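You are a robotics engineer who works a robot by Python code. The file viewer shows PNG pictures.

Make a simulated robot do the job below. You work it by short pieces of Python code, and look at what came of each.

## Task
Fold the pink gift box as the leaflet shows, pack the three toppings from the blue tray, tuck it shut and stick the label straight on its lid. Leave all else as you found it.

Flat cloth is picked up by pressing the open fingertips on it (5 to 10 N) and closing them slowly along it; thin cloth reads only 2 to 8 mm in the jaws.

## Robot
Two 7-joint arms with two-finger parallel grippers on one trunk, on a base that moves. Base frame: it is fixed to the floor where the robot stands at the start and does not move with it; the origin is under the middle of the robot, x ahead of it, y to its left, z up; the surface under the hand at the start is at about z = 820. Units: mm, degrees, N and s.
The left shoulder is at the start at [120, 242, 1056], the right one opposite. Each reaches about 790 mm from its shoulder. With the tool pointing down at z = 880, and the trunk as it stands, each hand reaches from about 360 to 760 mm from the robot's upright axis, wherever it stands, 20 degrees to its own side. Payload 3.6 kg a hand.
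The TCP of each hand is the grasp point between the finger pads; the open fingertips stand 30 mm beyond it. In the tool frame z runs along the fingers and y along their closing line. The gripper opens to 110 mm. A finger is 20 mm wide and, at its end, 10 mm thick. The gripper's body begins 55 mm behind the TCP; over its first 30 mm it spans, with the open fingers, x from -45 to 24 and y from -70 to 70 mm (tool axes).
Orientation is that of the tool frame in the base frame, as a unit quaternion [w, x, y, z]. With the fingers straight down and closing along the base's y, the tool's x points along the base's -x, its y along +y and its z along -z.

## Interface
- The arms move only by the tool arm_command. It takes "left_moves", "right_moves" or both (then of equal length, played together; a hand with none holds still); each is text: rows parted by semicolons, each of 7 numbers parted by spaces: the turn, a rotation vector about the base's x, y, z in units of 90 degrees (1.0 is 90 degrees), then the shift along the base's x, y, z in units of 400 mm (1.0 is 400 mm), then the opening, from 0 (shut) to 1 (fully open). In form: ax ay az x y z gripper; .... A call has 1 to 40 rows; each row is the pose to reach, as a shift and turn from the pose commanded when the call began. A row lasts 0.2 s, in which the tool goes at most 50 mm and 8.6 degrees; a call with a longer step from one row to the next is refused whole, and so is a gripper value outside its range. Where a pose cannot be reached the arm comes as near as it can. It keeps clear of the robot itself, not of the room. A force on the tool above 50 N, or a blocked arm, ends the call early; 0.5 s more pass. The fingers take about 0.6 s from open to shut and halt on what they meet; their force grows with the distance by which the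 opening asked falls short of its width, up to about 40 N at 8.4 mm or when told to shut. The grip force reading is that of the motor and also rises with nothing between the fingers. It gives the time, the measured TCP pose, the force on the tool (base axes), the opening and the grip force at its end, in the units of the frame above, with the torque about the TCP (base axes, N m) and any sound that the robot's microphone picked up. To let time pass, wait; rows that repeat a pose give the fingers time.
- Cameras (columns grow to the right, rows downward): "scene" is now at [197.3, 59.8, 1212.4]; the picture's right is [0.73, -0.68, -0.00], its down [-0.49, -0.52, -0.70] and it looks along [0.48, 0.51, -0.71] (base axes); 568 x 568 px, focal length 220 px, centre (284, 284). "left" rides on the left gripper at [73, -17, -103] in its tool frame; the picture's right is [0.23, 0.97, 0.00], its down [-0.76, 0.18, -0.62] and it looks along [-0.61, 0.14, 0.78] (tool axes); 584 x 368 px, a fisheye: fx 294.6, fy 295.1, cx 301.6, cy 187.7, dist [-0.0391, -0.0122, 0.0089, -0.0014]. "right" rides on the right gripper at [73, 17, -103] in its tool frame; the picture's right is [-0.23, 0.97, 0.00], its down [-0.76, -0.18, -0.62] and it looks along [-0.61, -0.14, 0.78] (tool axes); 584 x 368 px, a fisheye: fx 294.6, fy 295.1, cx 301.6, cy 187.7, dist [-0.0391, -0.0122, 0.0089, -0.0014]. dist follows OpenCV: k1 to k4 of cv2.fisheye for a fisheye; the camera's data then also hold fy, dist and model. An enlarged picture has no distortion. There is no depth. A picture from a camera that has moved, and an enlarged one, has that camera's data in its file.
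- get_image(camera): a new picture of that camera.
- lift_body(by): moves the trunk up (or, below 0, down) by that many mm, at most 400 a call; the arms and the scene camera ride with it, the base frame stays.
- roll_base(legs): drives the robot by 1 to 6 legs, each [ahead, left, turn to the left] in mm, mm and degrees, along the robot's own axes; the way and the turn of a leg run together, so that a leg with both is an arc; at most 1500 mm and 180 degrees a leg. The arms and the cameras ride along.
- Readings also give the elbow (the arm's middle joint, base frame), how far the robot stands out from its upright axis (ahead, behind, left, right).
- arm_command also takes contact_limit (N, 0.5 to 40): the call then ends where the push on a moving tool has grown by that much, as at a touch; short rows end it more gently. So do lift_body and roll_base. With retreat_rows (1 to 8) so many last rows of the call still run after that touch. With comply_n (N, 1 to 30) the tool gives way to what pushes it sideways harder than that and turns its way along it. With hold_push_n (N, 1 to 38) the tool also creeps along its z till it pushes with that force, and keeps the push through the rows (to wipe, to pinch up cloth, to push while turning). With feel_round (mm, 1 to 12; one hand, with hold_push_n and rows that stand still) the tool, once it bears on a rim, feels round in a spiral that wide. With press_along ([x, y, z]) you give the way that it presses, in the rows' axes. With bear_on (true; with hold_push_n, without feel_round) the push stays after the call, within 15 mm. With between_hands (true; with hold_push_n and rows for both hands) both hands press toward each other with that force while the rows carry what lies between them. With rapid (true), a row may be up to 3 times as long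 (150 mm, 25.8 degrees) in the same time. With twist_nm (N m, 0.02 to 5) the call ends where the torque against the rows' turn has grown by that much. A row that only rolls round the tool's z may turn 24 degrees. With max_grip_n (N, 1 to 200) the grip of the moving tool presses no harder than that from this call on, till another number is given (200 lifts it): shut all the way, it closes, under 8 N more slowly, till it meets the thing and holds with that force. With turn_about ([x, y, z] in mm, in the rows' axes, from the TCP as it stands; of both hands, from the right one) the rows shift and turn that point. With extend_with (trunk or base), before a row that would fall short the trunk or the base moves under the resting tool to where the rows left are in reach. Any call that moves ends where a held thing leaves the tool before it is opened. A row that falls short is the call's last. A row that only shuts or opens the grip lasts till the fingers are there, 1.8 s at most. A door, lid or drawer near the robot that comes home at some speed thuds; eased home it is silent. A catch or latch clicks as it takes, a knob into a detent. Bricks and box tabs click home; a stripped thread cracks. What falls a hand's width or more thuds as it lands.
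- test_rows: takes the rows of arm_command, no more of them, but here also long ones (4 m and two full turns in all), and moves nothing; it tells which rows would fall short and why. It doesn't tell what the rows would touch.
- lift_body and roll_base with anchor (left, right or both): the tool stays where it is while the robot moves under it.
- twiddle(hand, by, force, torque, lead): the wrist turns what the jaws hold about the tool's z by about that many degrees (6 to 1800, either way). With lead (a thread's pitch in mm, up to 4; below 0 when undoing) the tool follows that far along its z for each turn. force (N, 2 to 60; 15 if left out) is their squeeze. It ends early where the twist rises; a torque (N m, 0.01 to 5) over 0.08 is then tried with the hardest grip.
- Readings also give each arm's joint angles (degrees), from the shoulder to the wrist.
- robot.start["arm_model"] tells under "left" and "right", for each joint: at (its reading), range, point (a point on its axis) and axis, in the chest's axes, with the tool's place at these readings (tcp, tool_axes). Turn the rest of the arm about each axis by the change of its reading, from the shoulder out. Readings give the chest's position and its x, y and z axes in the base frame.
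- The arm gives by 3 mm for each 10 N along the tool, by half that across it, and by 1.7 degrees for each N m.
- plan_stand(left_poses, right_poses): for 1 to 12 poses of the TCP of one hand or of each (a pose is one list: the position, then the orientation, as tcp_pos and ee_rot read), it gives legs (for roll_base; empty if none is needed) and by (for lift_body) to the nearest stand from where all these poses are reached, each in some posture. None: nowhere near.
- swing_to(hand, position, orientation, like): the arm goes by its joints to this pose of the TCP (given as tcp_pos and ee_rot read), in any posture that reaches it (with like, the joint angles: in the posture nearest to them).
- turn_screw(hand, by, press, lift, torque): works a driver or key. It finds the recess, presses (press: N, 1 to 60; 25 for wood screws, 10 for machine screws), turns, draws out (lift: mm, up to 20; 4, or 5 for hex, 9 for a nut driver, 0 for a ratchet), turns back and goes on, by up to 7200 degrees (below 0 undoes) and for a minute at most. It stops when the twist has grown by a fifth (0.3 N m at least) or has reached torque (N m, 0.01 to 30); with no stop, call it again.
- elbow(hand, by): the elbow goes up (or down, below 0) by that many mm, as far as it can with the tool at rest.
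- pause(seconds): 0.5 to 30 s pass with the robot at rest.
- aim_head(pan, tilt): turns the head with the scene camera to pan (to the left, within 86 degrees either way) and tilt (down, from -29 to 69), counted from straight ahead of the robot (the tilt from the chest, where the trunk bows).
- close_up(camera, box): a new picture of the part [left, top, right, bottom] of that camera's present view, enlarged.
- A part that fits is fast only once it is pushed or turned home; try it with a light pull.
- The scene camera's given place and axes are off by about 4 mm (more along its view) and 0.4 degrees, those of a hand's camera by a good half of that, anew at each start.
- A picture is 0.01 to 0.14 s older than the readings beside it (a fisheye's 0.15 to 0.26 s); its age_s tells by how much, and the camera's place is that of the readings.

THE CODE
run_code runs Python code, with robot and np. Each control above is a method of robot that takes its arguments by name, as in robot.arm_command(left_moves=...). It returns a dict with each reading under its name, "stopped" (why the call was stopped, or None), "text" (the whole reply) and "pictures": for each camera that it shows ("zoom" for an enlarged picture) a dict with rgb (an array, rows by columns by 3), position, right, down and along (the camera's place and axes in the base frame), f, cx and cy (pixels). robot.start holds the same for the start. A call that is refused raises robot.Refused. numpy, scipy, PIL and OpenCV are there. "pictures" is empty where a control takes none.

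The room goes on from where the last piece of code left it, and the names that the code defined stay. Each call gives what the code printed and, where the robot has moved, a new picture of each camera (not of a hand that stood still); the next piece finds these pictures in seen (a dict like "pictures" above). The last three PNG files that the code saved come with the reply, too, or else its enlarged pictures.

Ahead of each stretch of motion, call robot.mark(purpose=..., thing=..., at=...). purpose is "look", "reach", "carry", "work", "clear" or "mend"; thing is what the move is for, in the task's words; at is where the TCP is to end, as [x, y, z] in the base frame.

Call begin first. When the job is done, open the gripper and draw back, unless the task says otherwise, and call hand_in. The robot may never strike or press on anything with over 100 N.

Request:
begin()

```text
The code runs in /workdir/runs/start0.
time_s: 0.0
left_tcp_pos: [304.3, 465.5, 1032.8]
left_ee_rot: [0.0, 0.0, 1.0, 0.0]
left_force: [0.2, -0.3, 0.1]
left_ft_torque: [-0.01, 0.0, -0.02]
left_opening: 110.2
left_gripper_force: 0.0
left_joint angles: [114.2, -6.9, 60.6, 123.7, 10.0, 141.9, 1.3]
left_elbow: [429.7, 231.7, 1112.1]
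right_tcp_pos: [566.0, -356.6, 1057.8]
right_ee_rot: [0.0, 0.0, 1.0, 0.0]
right_force: [-0.8, 0.8, 0.5]
right_ft_torque: [-0.01, -0.01, 0.01]
right_opening: 110.1
right_gripper_force: 0.2
right_joint angles: [130.6, 51.4, -91.5, 80.0, -132.9, 141.7, 155.3]
right_elbow: [317.7, -465.5, 1146.6]
trunk travel left (down, up): [-175.0, 588.0]
robot x, y, heading: [-2.0, 1.3, 0.1]
stands out: [620.0, 271.0, 537.0, 531.0]
chest position: [102.7, -0.0, 1061.6]
chest axes: [[0.9594, 0.0, -0.2819], [0.0, 1.0, 0.0], [0.2819, 0.0, 0.9594]]
head pan, tilt: [46.9, 45.2]
at 0 s; pictures: scene, right, left
```

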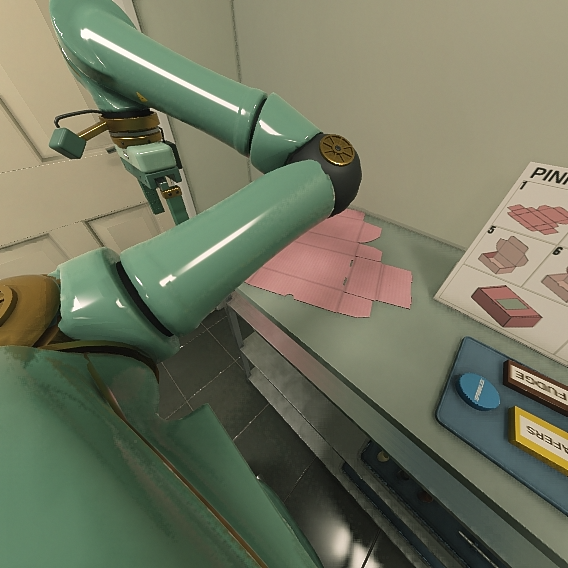

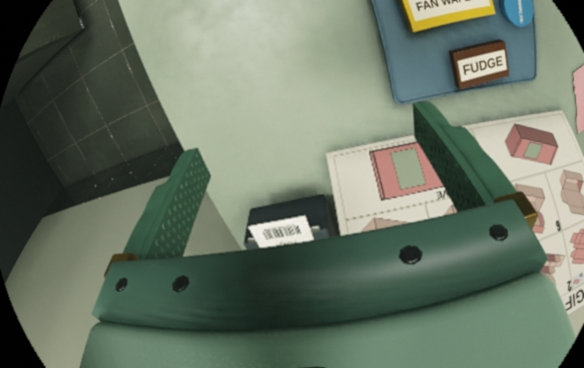

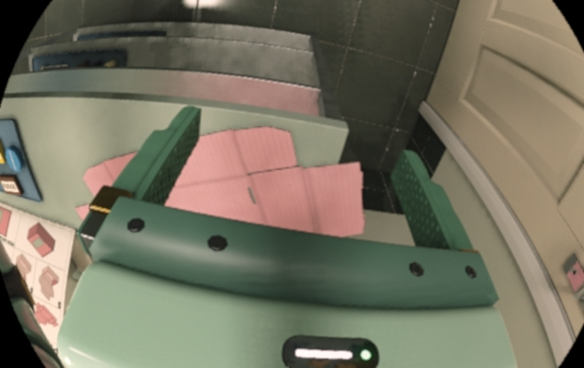

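```python
print(robot.start.keys())
print(robot.start['arm_model'])
robot.mark(purpose="look", thing="leaflet", at=[566,-357,1058])
r=robot.aim_head(pan=0,tilt=40)
print(r['text'])
print({k:v for k,v in r['pictures']['scene'].items() if k!='rgb'})
```

```text
dict_keys(['stopped', 'text', 'time_s', 'left_tcp_pos', 'left_ee_rot', 'left_force', 'left_ft_torque', 'left_opening', 'left_gripper_force', 'left_joint angles', 'left_elbow', 'right_tcp_pos', 'right_ee_rot', 'right_force', 'right_ft_torque', 'right_opening', 'right_gripper_force', 'right_joint angles', 'right_elbow', 'trunk travel left (down, up)', 'robot x, y, heading', 'stands out', 'chest position', 'chest axes', 'head pan, tilt', 'pictures', 'arm_model'])
{'left': {'at': [114.23, -6.85, 60.62, 123.72, 10.03, 141.93, 1.31], 'range': [[-66.0, 170.0], [-23.0, 147.0], [-147.0, 147.0], [2.0, 144.0], [-164.0, 164.0], [-164.0, 164.0], [-172.0, 172.0]], 'point': [[19.2, 173.7, 0.1], [19.2, 241.8, 0.1], [103.9, 230.6, 38.3], [298.5, 229.8, 141.7], [264.2, 313.3, 176.2], [148.4, 467.2, 211.7], [163.9, 467.2, 158.9]], 'axis': [[0.0, -1.0, 0.0], [-0.4111, 0.0, 0.9116], [-0.9051, 0.1193, -0.4081], [-0.4116, -0.487, 0.7704], [0.5913, -0.7859, -0.1809], [-0.1598, -0.8658, 0.4742], [-0.282, -0.0002, 0.9594]], 'slides': [False, False, False, False, False, False, False], 'tcp': [202.0, 467.3, 29.4], 'tool_axes': [[-0.9594, -0.0001, -0.282], [-0.0001, 1.0, 0.0002], [0.282, 0.0002, -0.9594]]}, 'right': {'at': [130.62, 51.41, -91.45, 80.0, -132.9, 141.69, 155.34], 'range': [[-66.0, 170.0], [-23.0, 147.0], [-147.0, 147.0], [2.0, 144.0], [-164.0, 164.0], [-164.0, 164.0], [-172.0, 172.0]], 'point': [[19.2, -173.6, 0.1], [19.2, -241.7, 0.1], [63.5, -314.8, 38.2], [184.6, -467.3, 141.2], [258.0, -448.8, 201.4], [391.6, -355.1, 309.7],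 [407.1, -355.1, 256.9]], 'axis': [[0.0, -1.0, 0.0], [0.6515, 0.0, -0.7586], [0.4732, -0.7816, 0.4065], [-0.6363, 0.0159, 0.7713], [0.6822, 0.4785, 0.5529], [0.4877, 0.7869, -0.378], [0.2819, 0.0, -0.9594]], 'slides': [False, False, False, False, False, False, False], 'tcp': [445.2, -355.1, 127.4], 'tool_axes': [[-0.9594, 0.0001, -0.2819], [0.0001, 1.0, 0.0], [0.2819, 0.0, -0.9594]]}}
time_s: 1.6
left_tcp_pos: [304.1, 465.4, 1032.9]
left_ee_rot: [-0.001, 0.0, 1.0, 0.0]
left_force: [0.0, -0.4, -0.9]
left_ft_torque: [-0.01, -0.01, 0.03]
left_opening: 110.2
left_gripper_force: 0.1
left_joint angles: [114.2, -6.9, 60.6, 123.7, 10.0, 141.9, 1.3]
left_elbow: [429.7, 231.7, 1112.1]
right_tcp_pos: [566.0, -356.7, 1057.4]
right_ee_rot: [-0.001, 0.0, 1.0, 0.0]
right_force: [0.3, -0.7, 0.0]
right_ft_torque: [0.02, 0.0, 0.03]
right_opening: 110.1
right_gripper_force: 0.2
right_joint angles: [130.6, 51.4, -91.4, 80.0, -132.9, 141.7, 155.3]
right_elbow: [317.7, -465.5, 1146.6]
trunk travel left (down, up): [-175.0, 588.0]
robot x, y, heading: [-2.0, 1.3, 0.1]
stands out: [620.0, 271.0, 537.0, 531.0]
chest position: [102.7, -0.1, 1061.6]
chest axes: [[0.9594, 0.0, -0.2819], [0.0, 1.0, 0.0001], [0.2819, 0.0, 0.9594]]
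head pan, tilt: [0.1, 40.0]
Traceback (most recent call last):
  File "code1", line 6, in <module>
    print({k:v for k,v in r['pictures']['scene'].items() if k!='rgb'})
                          ~~~~~~~~~~~~~^^^^^^^^^
KeyError: 'scene'
at 2 s; pictures: scene
```

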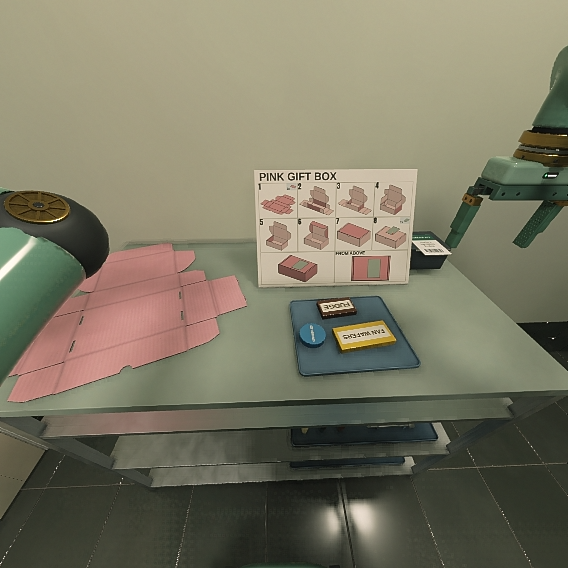

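```python
from PIL import Image
def sv(p,name):
    Image.fromarray(p['rgb']).save(name)
def cam(p): return {k:(np.round(v,4).tolist() if isinstance(v,(list,np.ndarray)) else v) for k,v in p.items() if k!='rgb'}
def cu(c,box,name=None):
    r=robot.close_up(camera=c,box=box)
    p=r['pictures']['zoom']
    if name: sv(p,name)
    return p
print(cam(seen['scene']))
p=cu('scene',[250,160,425,295],'a.png');print(cam(p),p['rgb'].shape)
p=cu('scene',[253,177,343,252],'b.png')
p=cu('scene',[330,177,420,252],'c.png')
```

```text
{'position': [227.2, 0.1, 1220.1], 'right': [0.0018, -1.0, -0.0001], 'down': [-0.6432, -0.0011, -0.7657], 'along': [0.7657, 0.0014, -0.6432], 'f': 220.1, 'cx': 284.0, 'cy': 284.0, 'age_s': 0.049}
{'position': [227.2, 0.1, 1220.1], 'right': [0.0018, -1.0, -0.0001], 'down': [-0.6432, -0.0011, -0.7657], 'along': [0.7657, 0.0014, -0.6432], 'f': 714.3, 'cx': 110.4, 'cy': 467.4, 'age_s': 0.049} (568, 568, 3)
at 2 s; pictures: a.png, b.png, c.png
```

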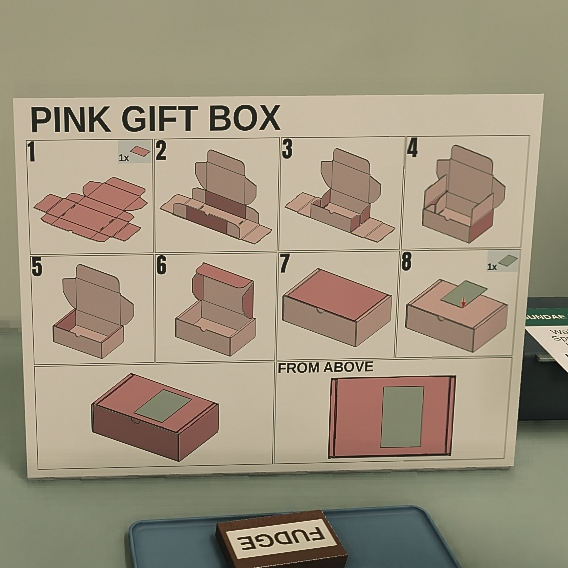

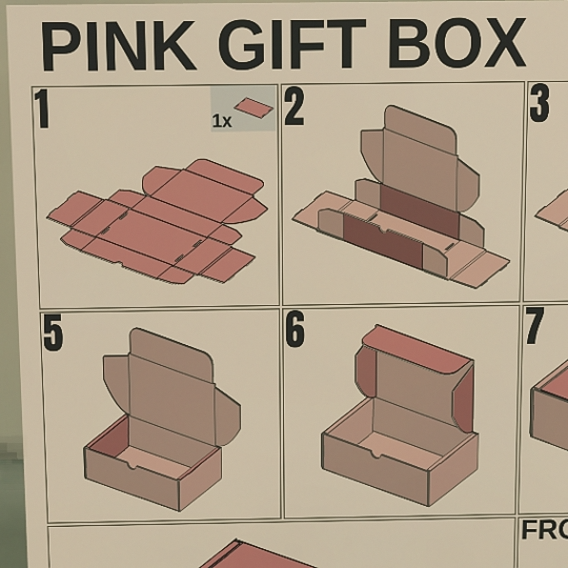

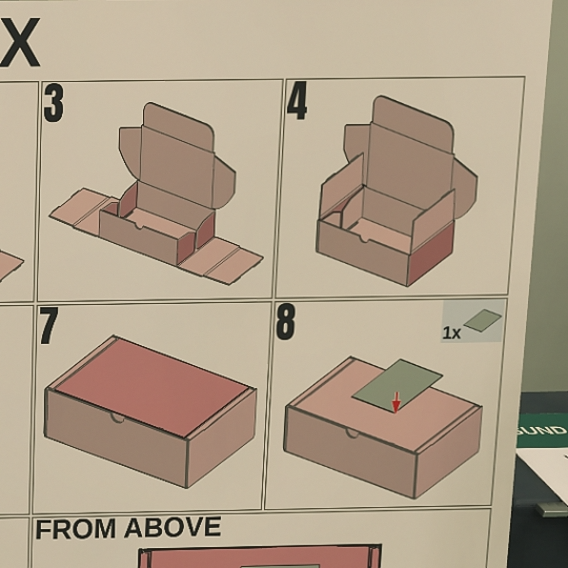

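```python
p=cu('scene',[295,180,337,222],'a.png')
p=cu('scene',[335,180,377,222],'b.png')
p=cu('scene',[373,180,415,222],'c.png')
```

```text
at 2 s; pictures: a.png, b.png, c.png
```

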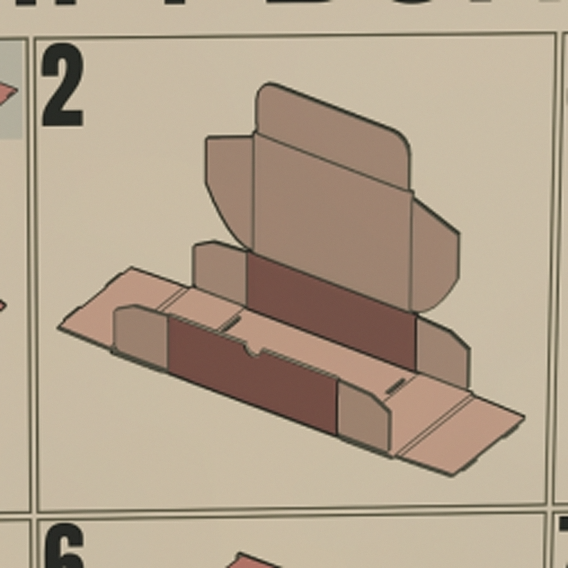

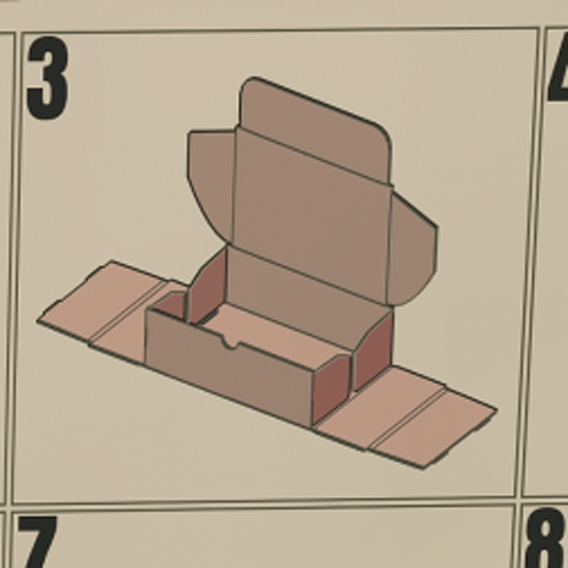

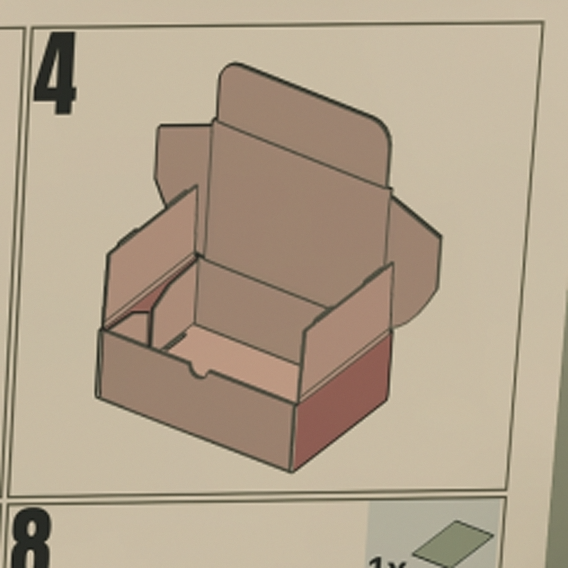

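```python
p=cu('scene',[258,214,338,254],'a.png')
p=cu('scene',[335,245,405,290],'b.png')
p=cu('scene',[268,245,328,290],'c.png')
```

```text
at 2 s; pictures: a.png, b.png, c.png
```

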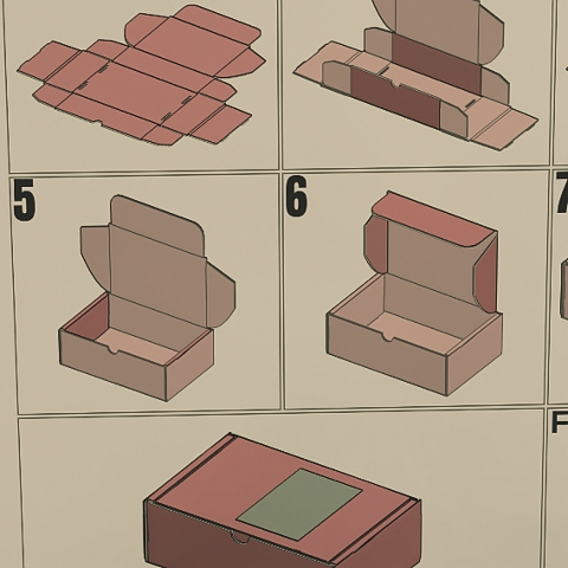

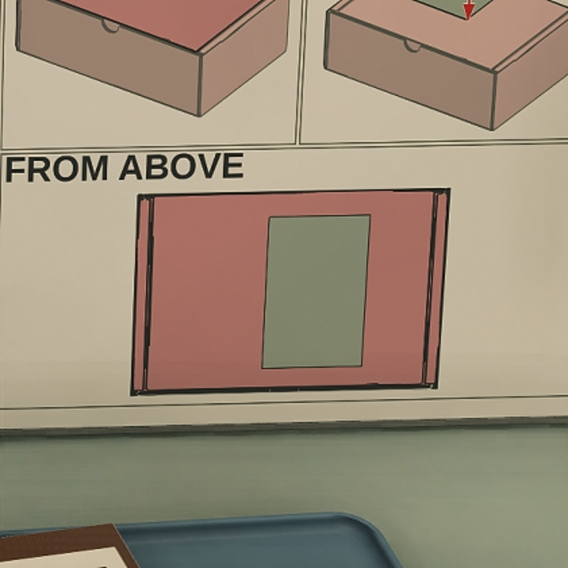

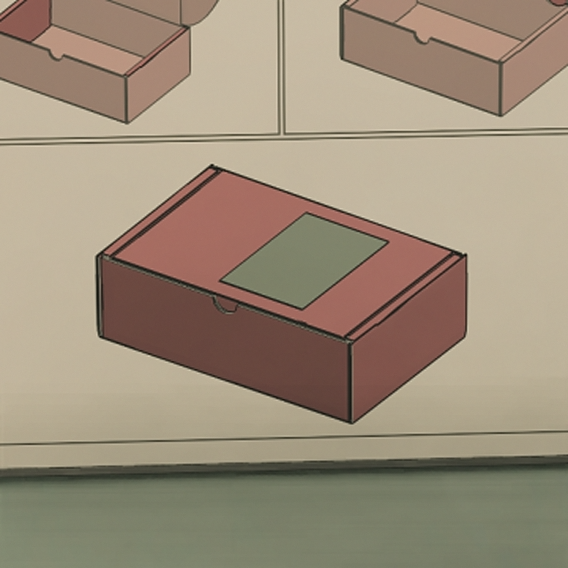

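```python
p=cu('scene',[0,200,260,460],'a.png')
p=cu('scene',[280,270,430,400],'b.png')
p=cu('scene',[395,215,465,285],'c.png')
```

```text
at 2 s; pictures: a.png, b.png, c.png
```

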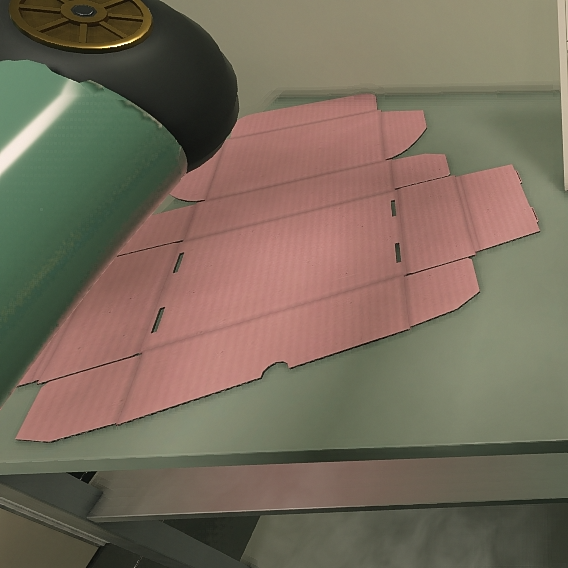

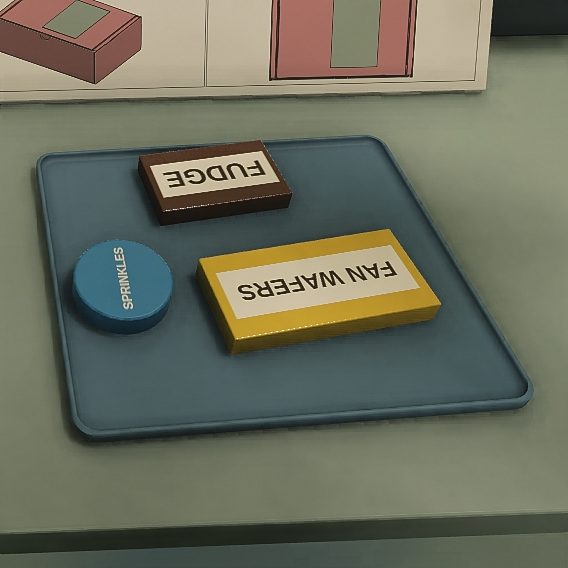

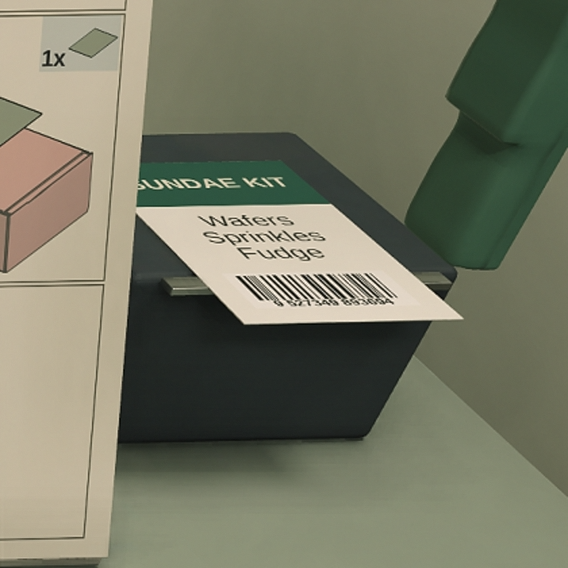

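```python
import cv2
from scipy.spatial.transform import Rotation as Rot
from PIL import ImageDraw
A=np.array
def proj(p,P):
    P=np.atleast_2d(np.asarray(P,float))-A(p['position'])
    x=P@A(p['right']);y=P@A(p['down']);z=P@A(p['along'])
    if p.get('dist') is not None and len(p.get('dist')):
        r=np.hypot(x,y);th=np.arctan2(r,z);k=p['dist']
        td=th*(1+k[0]*th**2+k[1]*th**4+k[2]*th**6+k[3]*th**8)
        s=td/np.maximum(r,1e-9)
        return np.stack([p['cx']+p['f']*x*s,p['cy']+p.get('fy',p['f'])*y*s],-1)
    z=np.where(z>1,z,1e-3)
    return np.stack([p['cx']+p['f']*x/z,p['cy']+p['f']*y/z],-1)
def ray(p,u,v):
    x=(u-p['cx'])/p['f'];y=(v-p['cy'])/p.get('fy',p['f'])
    if p.get('dist') is not None and len(p.get('dist')):
        td=np.hypot(x,y);k=p['dist'];th=td
        for i in range(20): th=td/(1+k[0]*th**2+k[1]*th**4+k[2]*th**6+k[3]*th**8)
        s=np.sin(th)/max(td,1e-9);d=x*s*A(p['right'])+y*s*A(p['down'])+np.cos(th)*A(p['along'])
    else: d=x*A(p['right'])+y*A(p['down'])+A(p['along'])
    return d/np.linalg.norm(d)
def onz(p,u,v,z):
    d=ray(p,u,v);o=A(p['position']);return o+d*(z-o[2])/d[2]
def tri(obs):
    M=np.zeros((3,3));b=np.zeros(3)
    for p,u,v in obs:
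        d=ray(p,u,v);Q=np.eye(3)-np.outer(d,d);M+=Q;b+=Q@A(p['position'])
    X=np.linalg.solve(M,b)
    return X,[np.linalg.norm(np.cross(ray(p,u,v),X-A(p['position']))) for p,u,v in obs]
def top(p,x0,x1,y0,y1,z,s=1.5,name=None,grid=50):
    # picture: up=+x, left=+y
    H=int((x1-x0)*s);W=int((y1-y0)*s)
    X=x1-np.arange(H)/s;Y=y1-np.arange(W)/s
    P=np.stack([np.repeat(X,W),np.tile(Y,H),np.full(H*W,z)],-1)
    uv=proj(p,P).astype(np.float32).reshape(H,W,2)
    im=cv2.remap(p['rgb'],uv[...,0]-0.5,uv[...,1]-0.5,cv2.INTER_CUBIC)
    I=Image.fromarray(im);d=ImageDraw.Draw(I)
    if grid:
        for x in range(int(np.ceil(x0/grid))*grid,int(x1),grid):
            d.text((0,(x1-x)*s),str(x),fill=(255,255,0))
            for y in range(int(np.ceil(y0/grid))*grid,int(y1),grid):
                u,v=(y1-y)*s,(x1-x)*s
                d.line([u-3,v,u+3,v],fill=(0,0,255));d.line([u,v-3,u,v+3],fill=(0,0,255))
        for y in range(int(np.ceil(y0/grid))*grid,int(y1),grid): d.text(((y1-y)*s,0),str(y),fill=(255,255,0))
    if name:I.save(name)
    return I
S0=robot.get_image(camera='scene')['pictures']['scene']
top(S0,350,1000,-650,750,820,0.9,'a.png')
Z0=cu('scene',[0,200,260,460])
top(Z0,350,950,50,750,822,1.6,'b.png')
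L0=robot.get_image(camera='left')['pictures']['left'];print(cam(L0))
top(L0,350,950,50,750,822,1.6,'c.png')
```

```text
{'position': [232.0, 449.7, 1137.0], 'right': [-0.2286, 0.9735, 0.0011], 'down': [0.7619, 0.1783, 0.6227], 'along': [0.606, 0.1433, -0.7825], 'f': 294.6, 'cx': 301.6, 'cy': 187.7, 'fy': 295.1, 'dist': [-0.0391, -0.0122, 0.0089, -0.0014], 'model': 'fisheye', 'age_s': 0.187}
at 2 s; pictures: a.png, b.png, c.png
```

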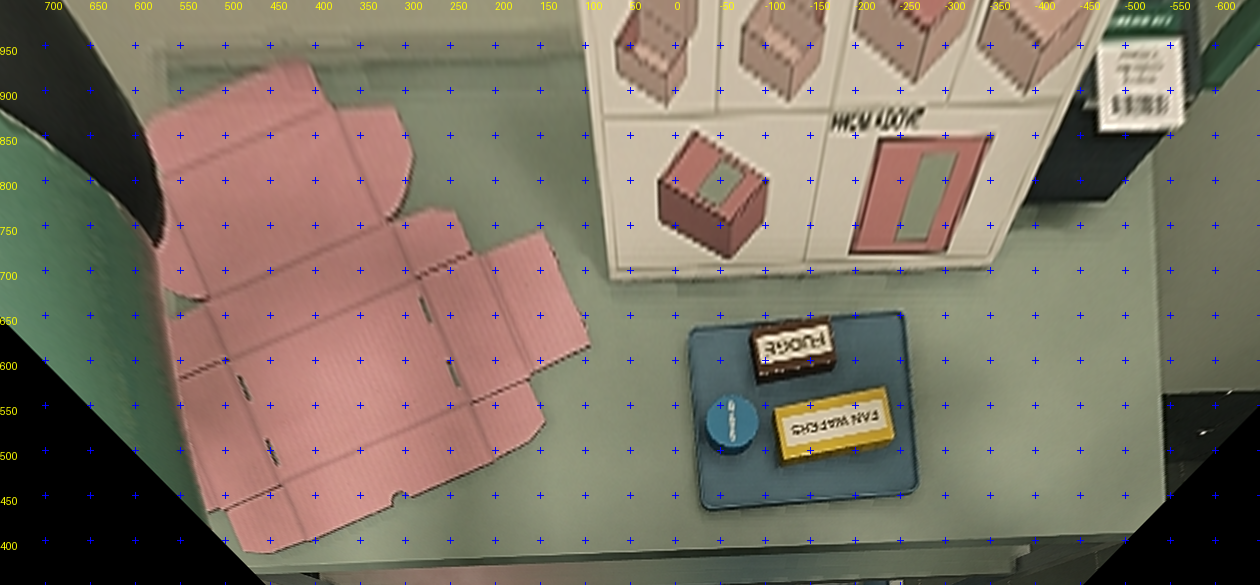

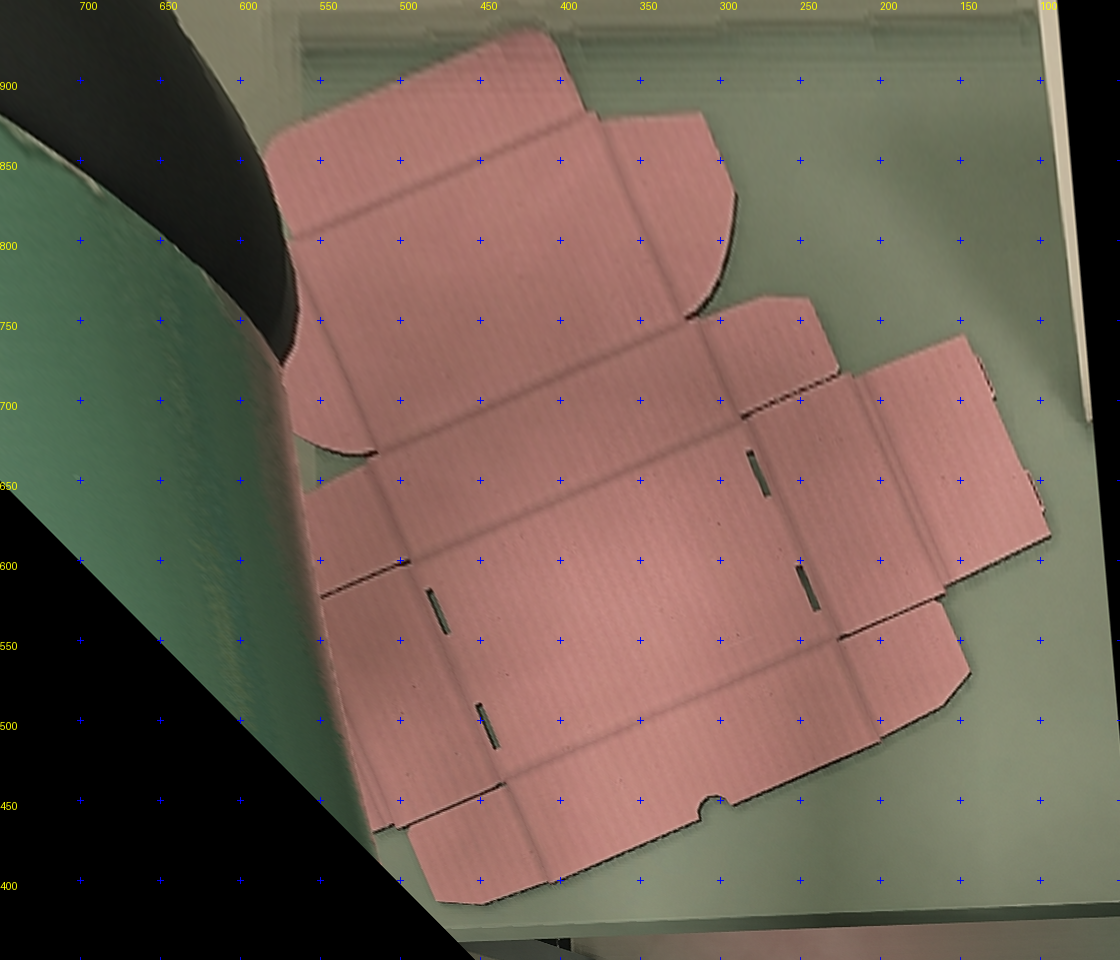

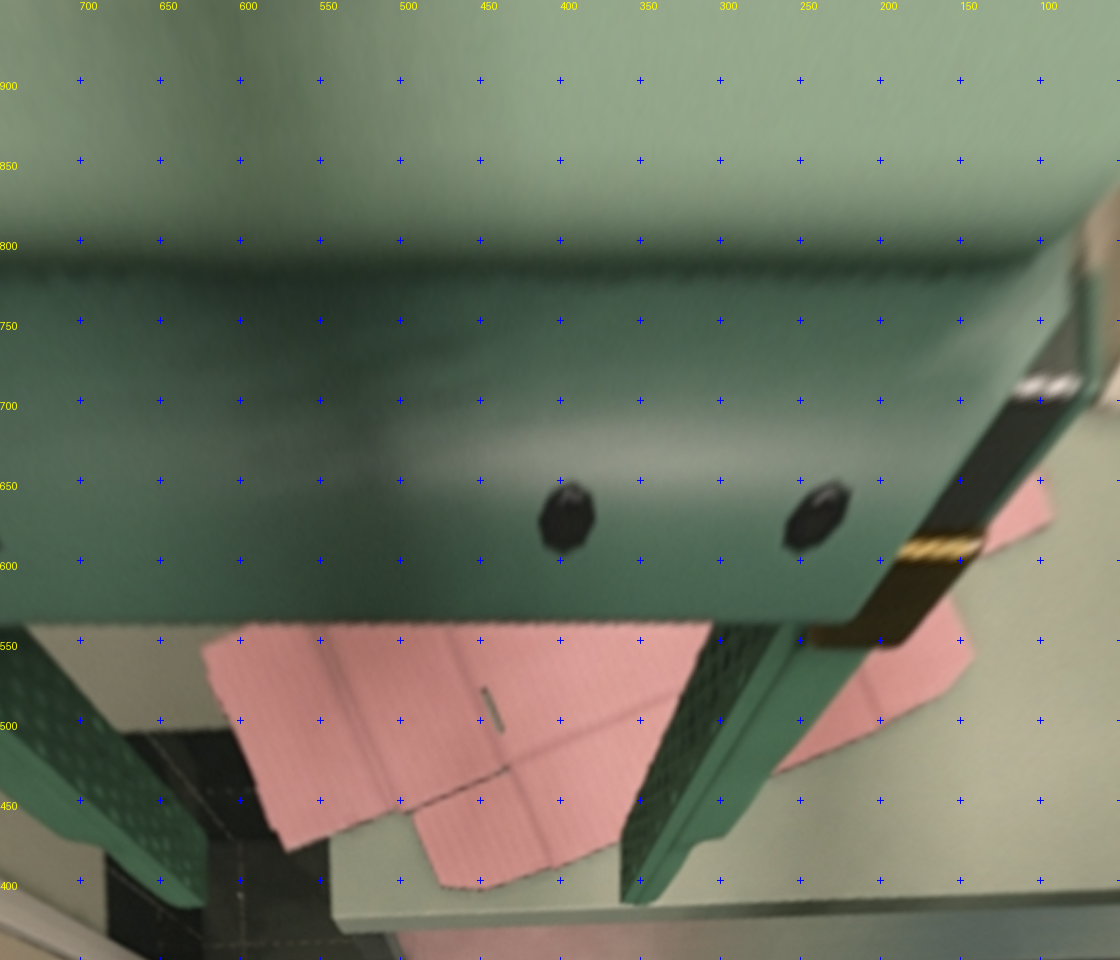

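```python
p1=cu('scene',[175,260,255,340],'a.png')
p2=cu('scene',[150,305,230,385],'b.png')
p3=cu('scene',[0,330,90,420],'c.png')
```

```text
at 2 s; pictures: a.png, b.png, c.png
```

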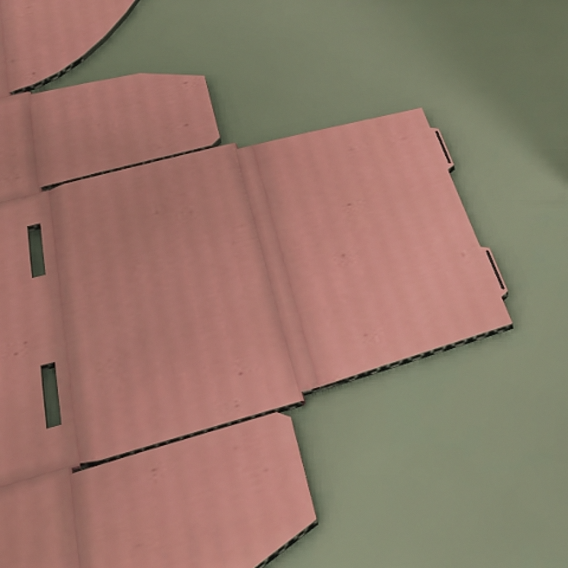

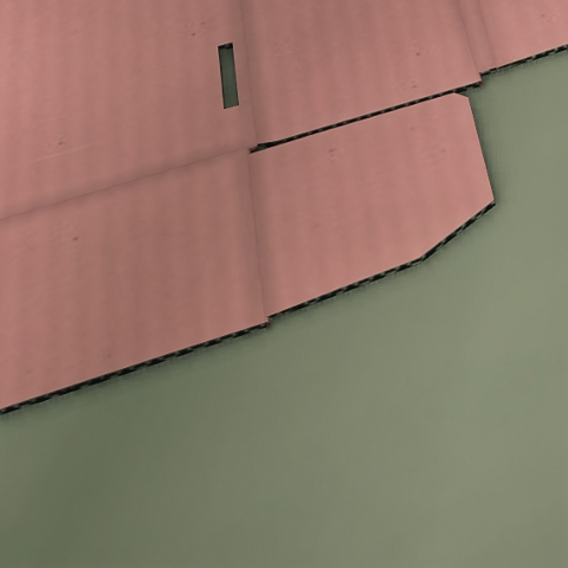

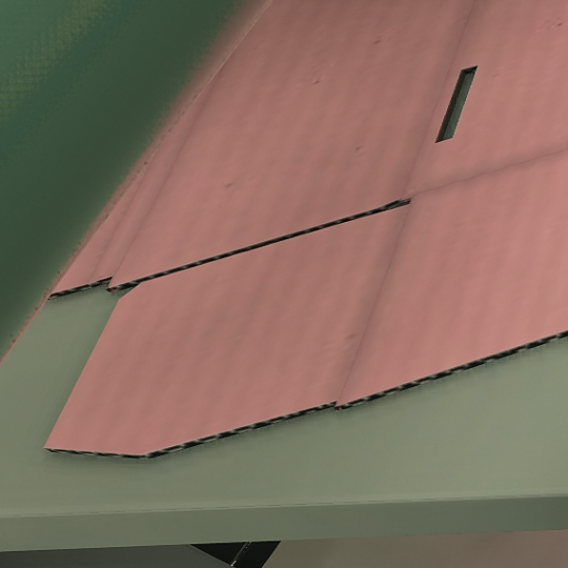

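```python
top(L0,-300,1000,0,1500,0,0.6,'a.png',grid=100)
top(robot.start['pictures']['scene'],-300,1200,0,1500,0,0.6,'b.png',grid=100)
p=cu('left',[170,90,390,260],'c.png')
```

```text
at 2 s; pictures: a.png, b.png, c.png
```

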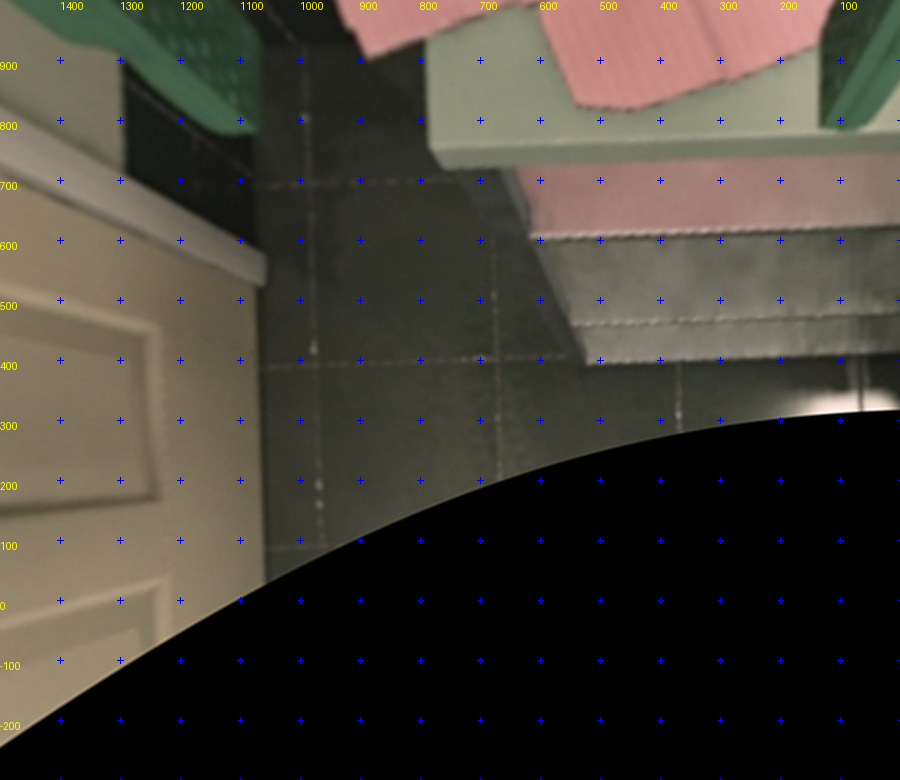

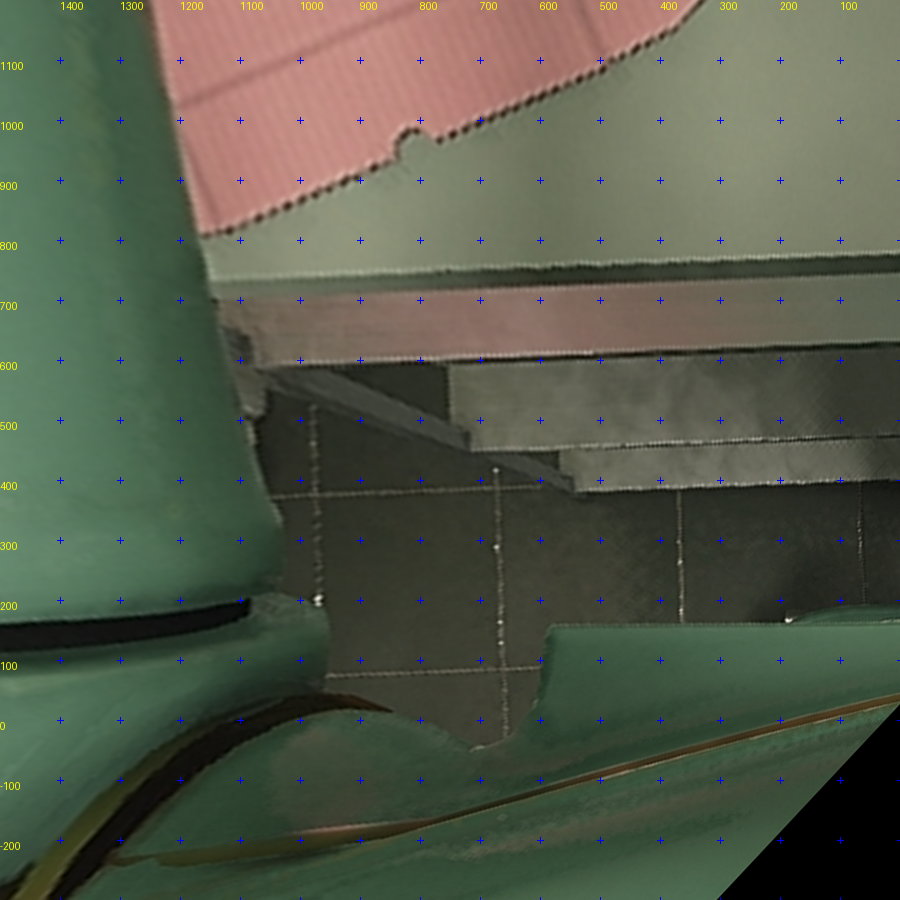

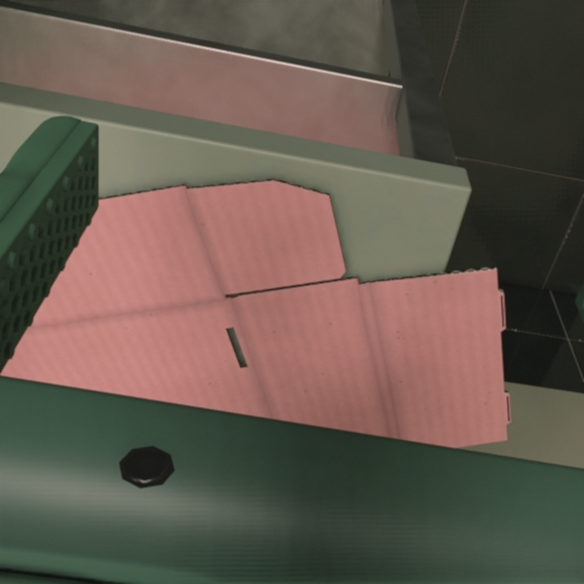

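```python
def mosaic(box,tile=142):
    # scene camera only
    l,t,r_,b=box;nx=int(np.ceil((r_-l)/tile));ny=int(np.ceil((b-t)/tile))
    l=min(l,568-nx*tile);t=min(t,568-ny*tile)
    im=np.zeros((568*ny,568*nx,3),np.uint8);p0=None
    for j in range(ny):
        for i in range(nx):
            p=cu('scene',[l+i*tile,t+j*tile,l+(i+1)*tile,t+(j+1)*tile])
            im[j*568:(j+1)*568,i*568:(i+1)*568]=p['rgb']
            if p0 is None:p0=dict(p)
    p0['rgb']=im
    return p0
M0=mosaic([0,220,284,410],95)
def bview(p,c,ang,u0,u1,v0,v1,z,s=2,name=None,grid=20):
    # box frame: a = along depth (up in picture), b = left
    ca,sa=np.cos(np.radians(ang)),np.sin(np.radians(ang))
    H=int((v1-v0)*s);W=int((u1-u0)*s)
    V=np.repeat(v1-np.arange(H)/s,W);U=np.tile(u1-np.arange(W)/s,H)
    P=np.stack([c[0]+V*ca-U*sa,c[1]+V*sa+U*ca,np.full(H*W,z)],-1)
    uv=proj(p,P).astype(np.float32).reshape(H,W,2)
    im=cv2.remap(p['rgb'],uv[...,0]-0.5,uv[...,1]-0.5,cv2.INTER_CUBIC)
    I=Image.fromarray(im);d=ImageDraw.Draw(I)
    for x in range(int(np.ceil(v0/grid))*grid,int(v1),grid):
        d.text((0,(v1-x)*s-5),str(x),fill=(255,255,0))
        for y in range(int(np.ceil(u0/grid))*grid,int(u1),grid):
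            u,v=(u1-y)*s,(v1-x)*s
            d.line([u-2,v,u+2,v],fill=(0,0,255));d.line([u,v-2,u,v+2],fill=(0,0,255))
    for y in range(int(np.ceil(u0/grid))*grid,int(u1),grid): d.text(((u1-y)*s-8,0),str(y),fill=(255,255,0))
    if name:I.save(name)
    return I
bview(M0,[575,361],23.2,-280,220,-160,380,823,2.4,'a.png')
```

```text
at 2 s; pictures: a.png
```

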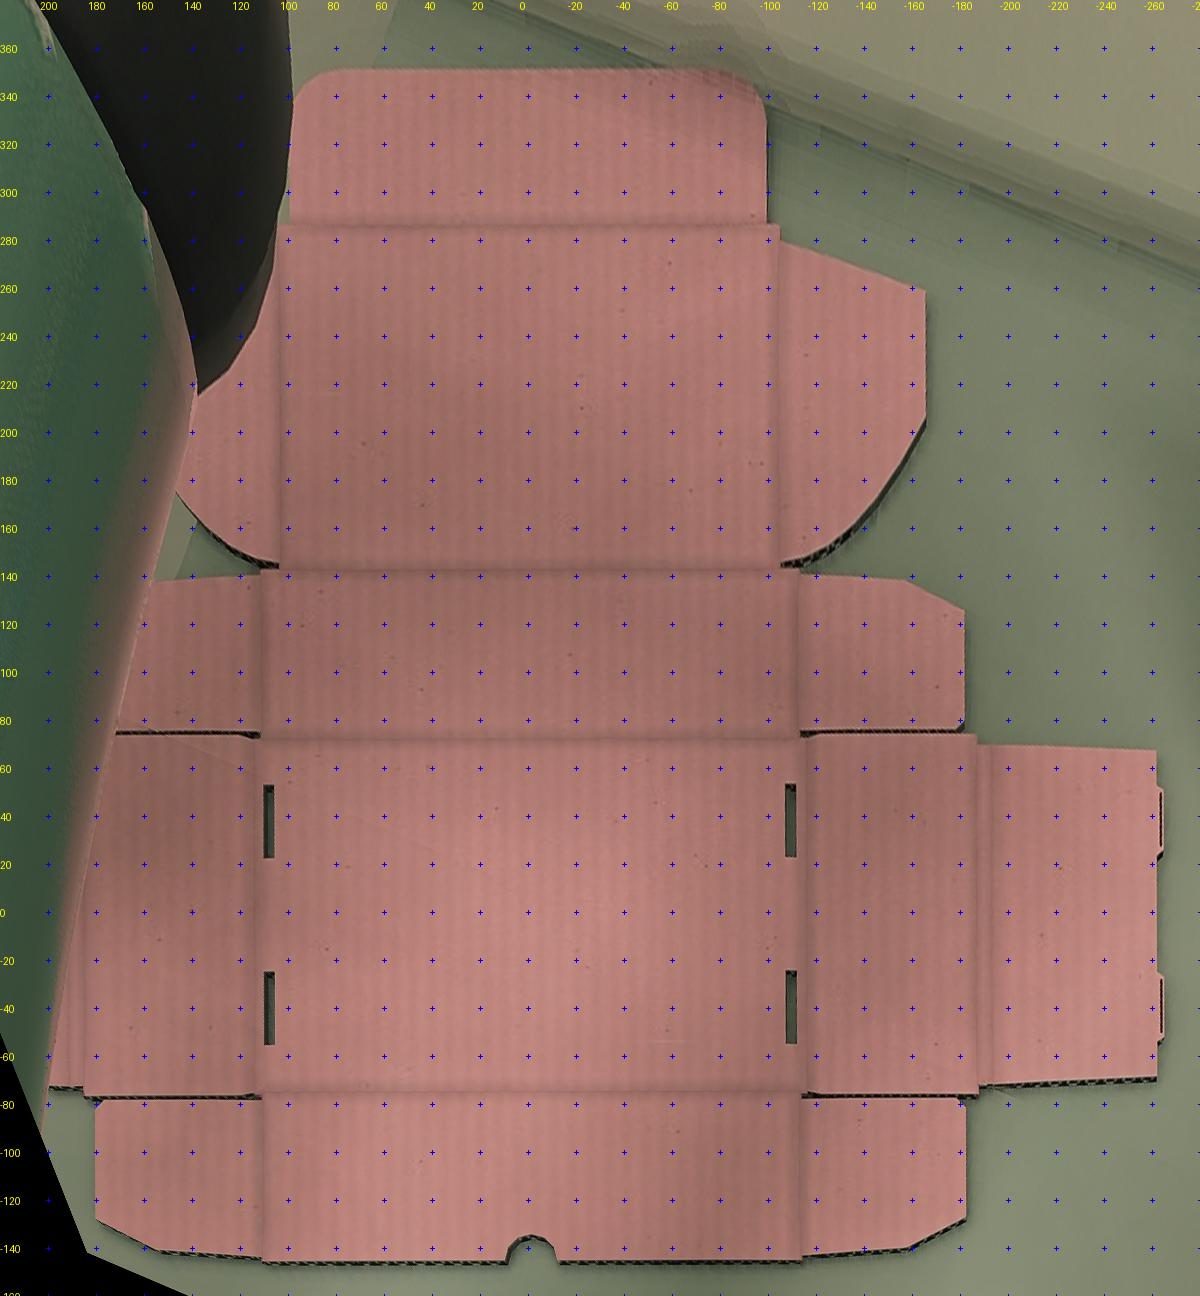

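```python
from scipy.optimize import least_squares
AM=robot.start['arm_model']
def rotm(ax,deg):
    ax=A(ax,float);return Rot.from_rotvec(ax/np.linalg.norm(ax)*np.radians(deg)).as_matrix()
def fk(h,q,chest):
    m=AM[h];R=np.eye(3);t=np.zeros(3);pts=[]
    for i in range(7):
        p=A(m['point'][i]);pts.append(R@p+t)
        Ri=rotm(m['axis'][i],q[i]-m['at'][i]);t=R@(p-Ri@p)+t;R=R@Ri
    P=R@A(m['tcp'])+t;T=R@A(m['tool_axes']).T
    cp,cR=chest
    return cp+cR@P,cR@T,[cp+cR@p for p in pts]
def chest_of(r): return A(r['chest position']),A(r['chest axes']).T
def q2R(q): return Rot.from_quat([q[1],q[2],q[3],q[0]]).as_matrix()
def R2q(R):
    x,y,z,w=Rot.from_matrix(R).as_quat();return [float(w),float(x),float(y),float(z)]
def ik(h,P,R,chest,q0,w=0.02,elb=None):
    lo,hi=A(AM[h]['range']).T;q0=np.clip(A(q0,float),lo+2.1,hi-2.1)
    def f(q):
        p,T,pts=fk(h,q,chest)
        e=[p-P,Rot.from_matrix(T@R.T).as_rotvec()*200,w*(q-q0)]
        return np.concatenate(e)
    s=least_squares(f,q0,bounds=(lo+2,hi-2),max_nfev=60)
    return s.x,np.linalg.norm(s.fun[:6])
RD=q2R([0,0,1,0])
X,Y,Zz=np.eye(3)
def ori(yaw=0,back=0,left=0):
    # start: fingers down, camera toward robot; yaw about z; then wrist leans toward robot (back) and to the left
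    return rotm(X,-left)@rotm(Y,-back)@rotm(Zz,yaw)@RD
ch=chest_of(robot.start)
for h in ['left','right']:
    print(fk(h,robot.start[h+'_joint angles'],ch)[0])
print(ori(0,30,0)[:,2],ori(0,0,30)[:,2])
for h,P,R in [('left',[450,100,850],ori()),('left',[350,80,850],ori(0,25,0)),('left',[690,170,830],ori(0,30,60)),('right',[490,-30,850],ori(0,40,0)),('right',[490,-30,850],ori())]:
    print(h,P,robot.plan_stand(**{h+'_poses':[list(map(float,P))+R2q(R)]})['text'])
print(robot.test_rows(left_moves="0 0 0 0.4 -0.8 -0.3 1")['text'])
```

```text
[ 304.85246308  467.15353311 1032.91435821]
[ 565.7073577  -355.11574682 1057.93175887]
[ 0.5        0.        -0.8660254] [ 0.        -0.5       -0.8660254]
left [450, 100, 850] legs: []
by: 0.0
left [350, 80, 850] legs: []
by: 100.0
left [690, 170, 830] legs: []
by: -100.0
right [490, -30, 850] legs: []
by: 0.0
right [490, -30, 850] legs: []
by: 0.0
left hand would fall short: row 1 (row 1: joint 2, 6 at its end (1 is at the shoulder); short by 275.0 mm and 0.0 degrees; another posture of the arm reaches the last pose; with extend_with the robot looks for a place from which the rows are in reach)
at 2 s; pictures: scene
```

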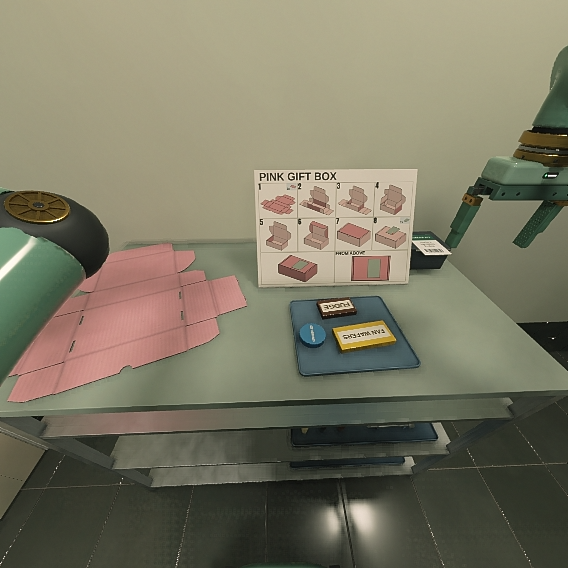

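```python
rng=np.random.default_rng(0)
def sols(h,P,R,chest,n=25):
    lo,hi=A(AM[h]['range']).T;mid=(lo+hi)/2;out=[]
    for k in range(n):
        q0=rng.uniform(lo+10,hi-10)
        def f(q):
            p,T,pts=fk(h,q,chest)
            return np.concatenate([p-P,Rot.from_matrix(T@R.T).as_rotvec()*200,1.0*((q-mid)/((hi-lo)/2))**3])
        s=least_squares(f,q0,bounds=(lo+1,hi-1),max_nfev=80)
        if np.linalg.norm(s.fun[:6])<1 and not any(np.abs(s.x-o).max()<25 for o in out): out.append(s.x)
    return out
import time;t=time.time()
for dz,cx,bow in [(0,103,16.4),(130,50,8)]:
  c=(A([cx,0,1061+dz]),rotm(Y,bow))
  for h,P,R in [('left',[500,100,870],ori(0,0,10)),('right',[500,-60,850],ori(0,0,-10))]:
    print(dz,h)
    for q in sols(h,A(P),R,c,14): print('  ',np.round(q),np.round(fk(h,q,c)[2][3]))
print(time.time()-t)
```

```text
0 left
   [ -59.  146.   72.  110. -101.   80. -131.] [ 389.  393. 1117.]
   [ 115.   35. -100.  110. -108.   87. -133.] [ 390.  399. 1090.]
   [104.  36. -87. 110. 122. -99. 104.] [ 391.  401. 1048.]
   [-59. 146.  72. 110. 125. -80.  94.] [ 389.  393. 1117.]
0 right
   [102.  29. -88. 106. 118. -98. 107.] [ 408. -367. 1034.]
130 left
   [ 73.  29. -78.  91. 103. -97.  89.] [ 331.  368. 1072.]
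   [  91.   29. -104.   91.  109.  -75.   83.] [ 354.  366. 1147.]
   [  93.   28. -107.   91. -111.   73. -138.] [ 355.  364. 1154.]
130 right
   [ 37. -10. -15.  86. 128. 148. 142.] [ 242. -177.  935.]
   [ 70.  22. -78.  86.  99. -96.  90.] [ 338. -332. 1055.]
   [  90.   21. -107.   86. -111.   71. -135.] [ 366. -328. 1140.]
   [  49.   10.  -44.   86.   88. -127.   91.] [ 288. -278.  968.]
12.472218751907349
at 2 s; pictures: none, as the robot has not moved
```

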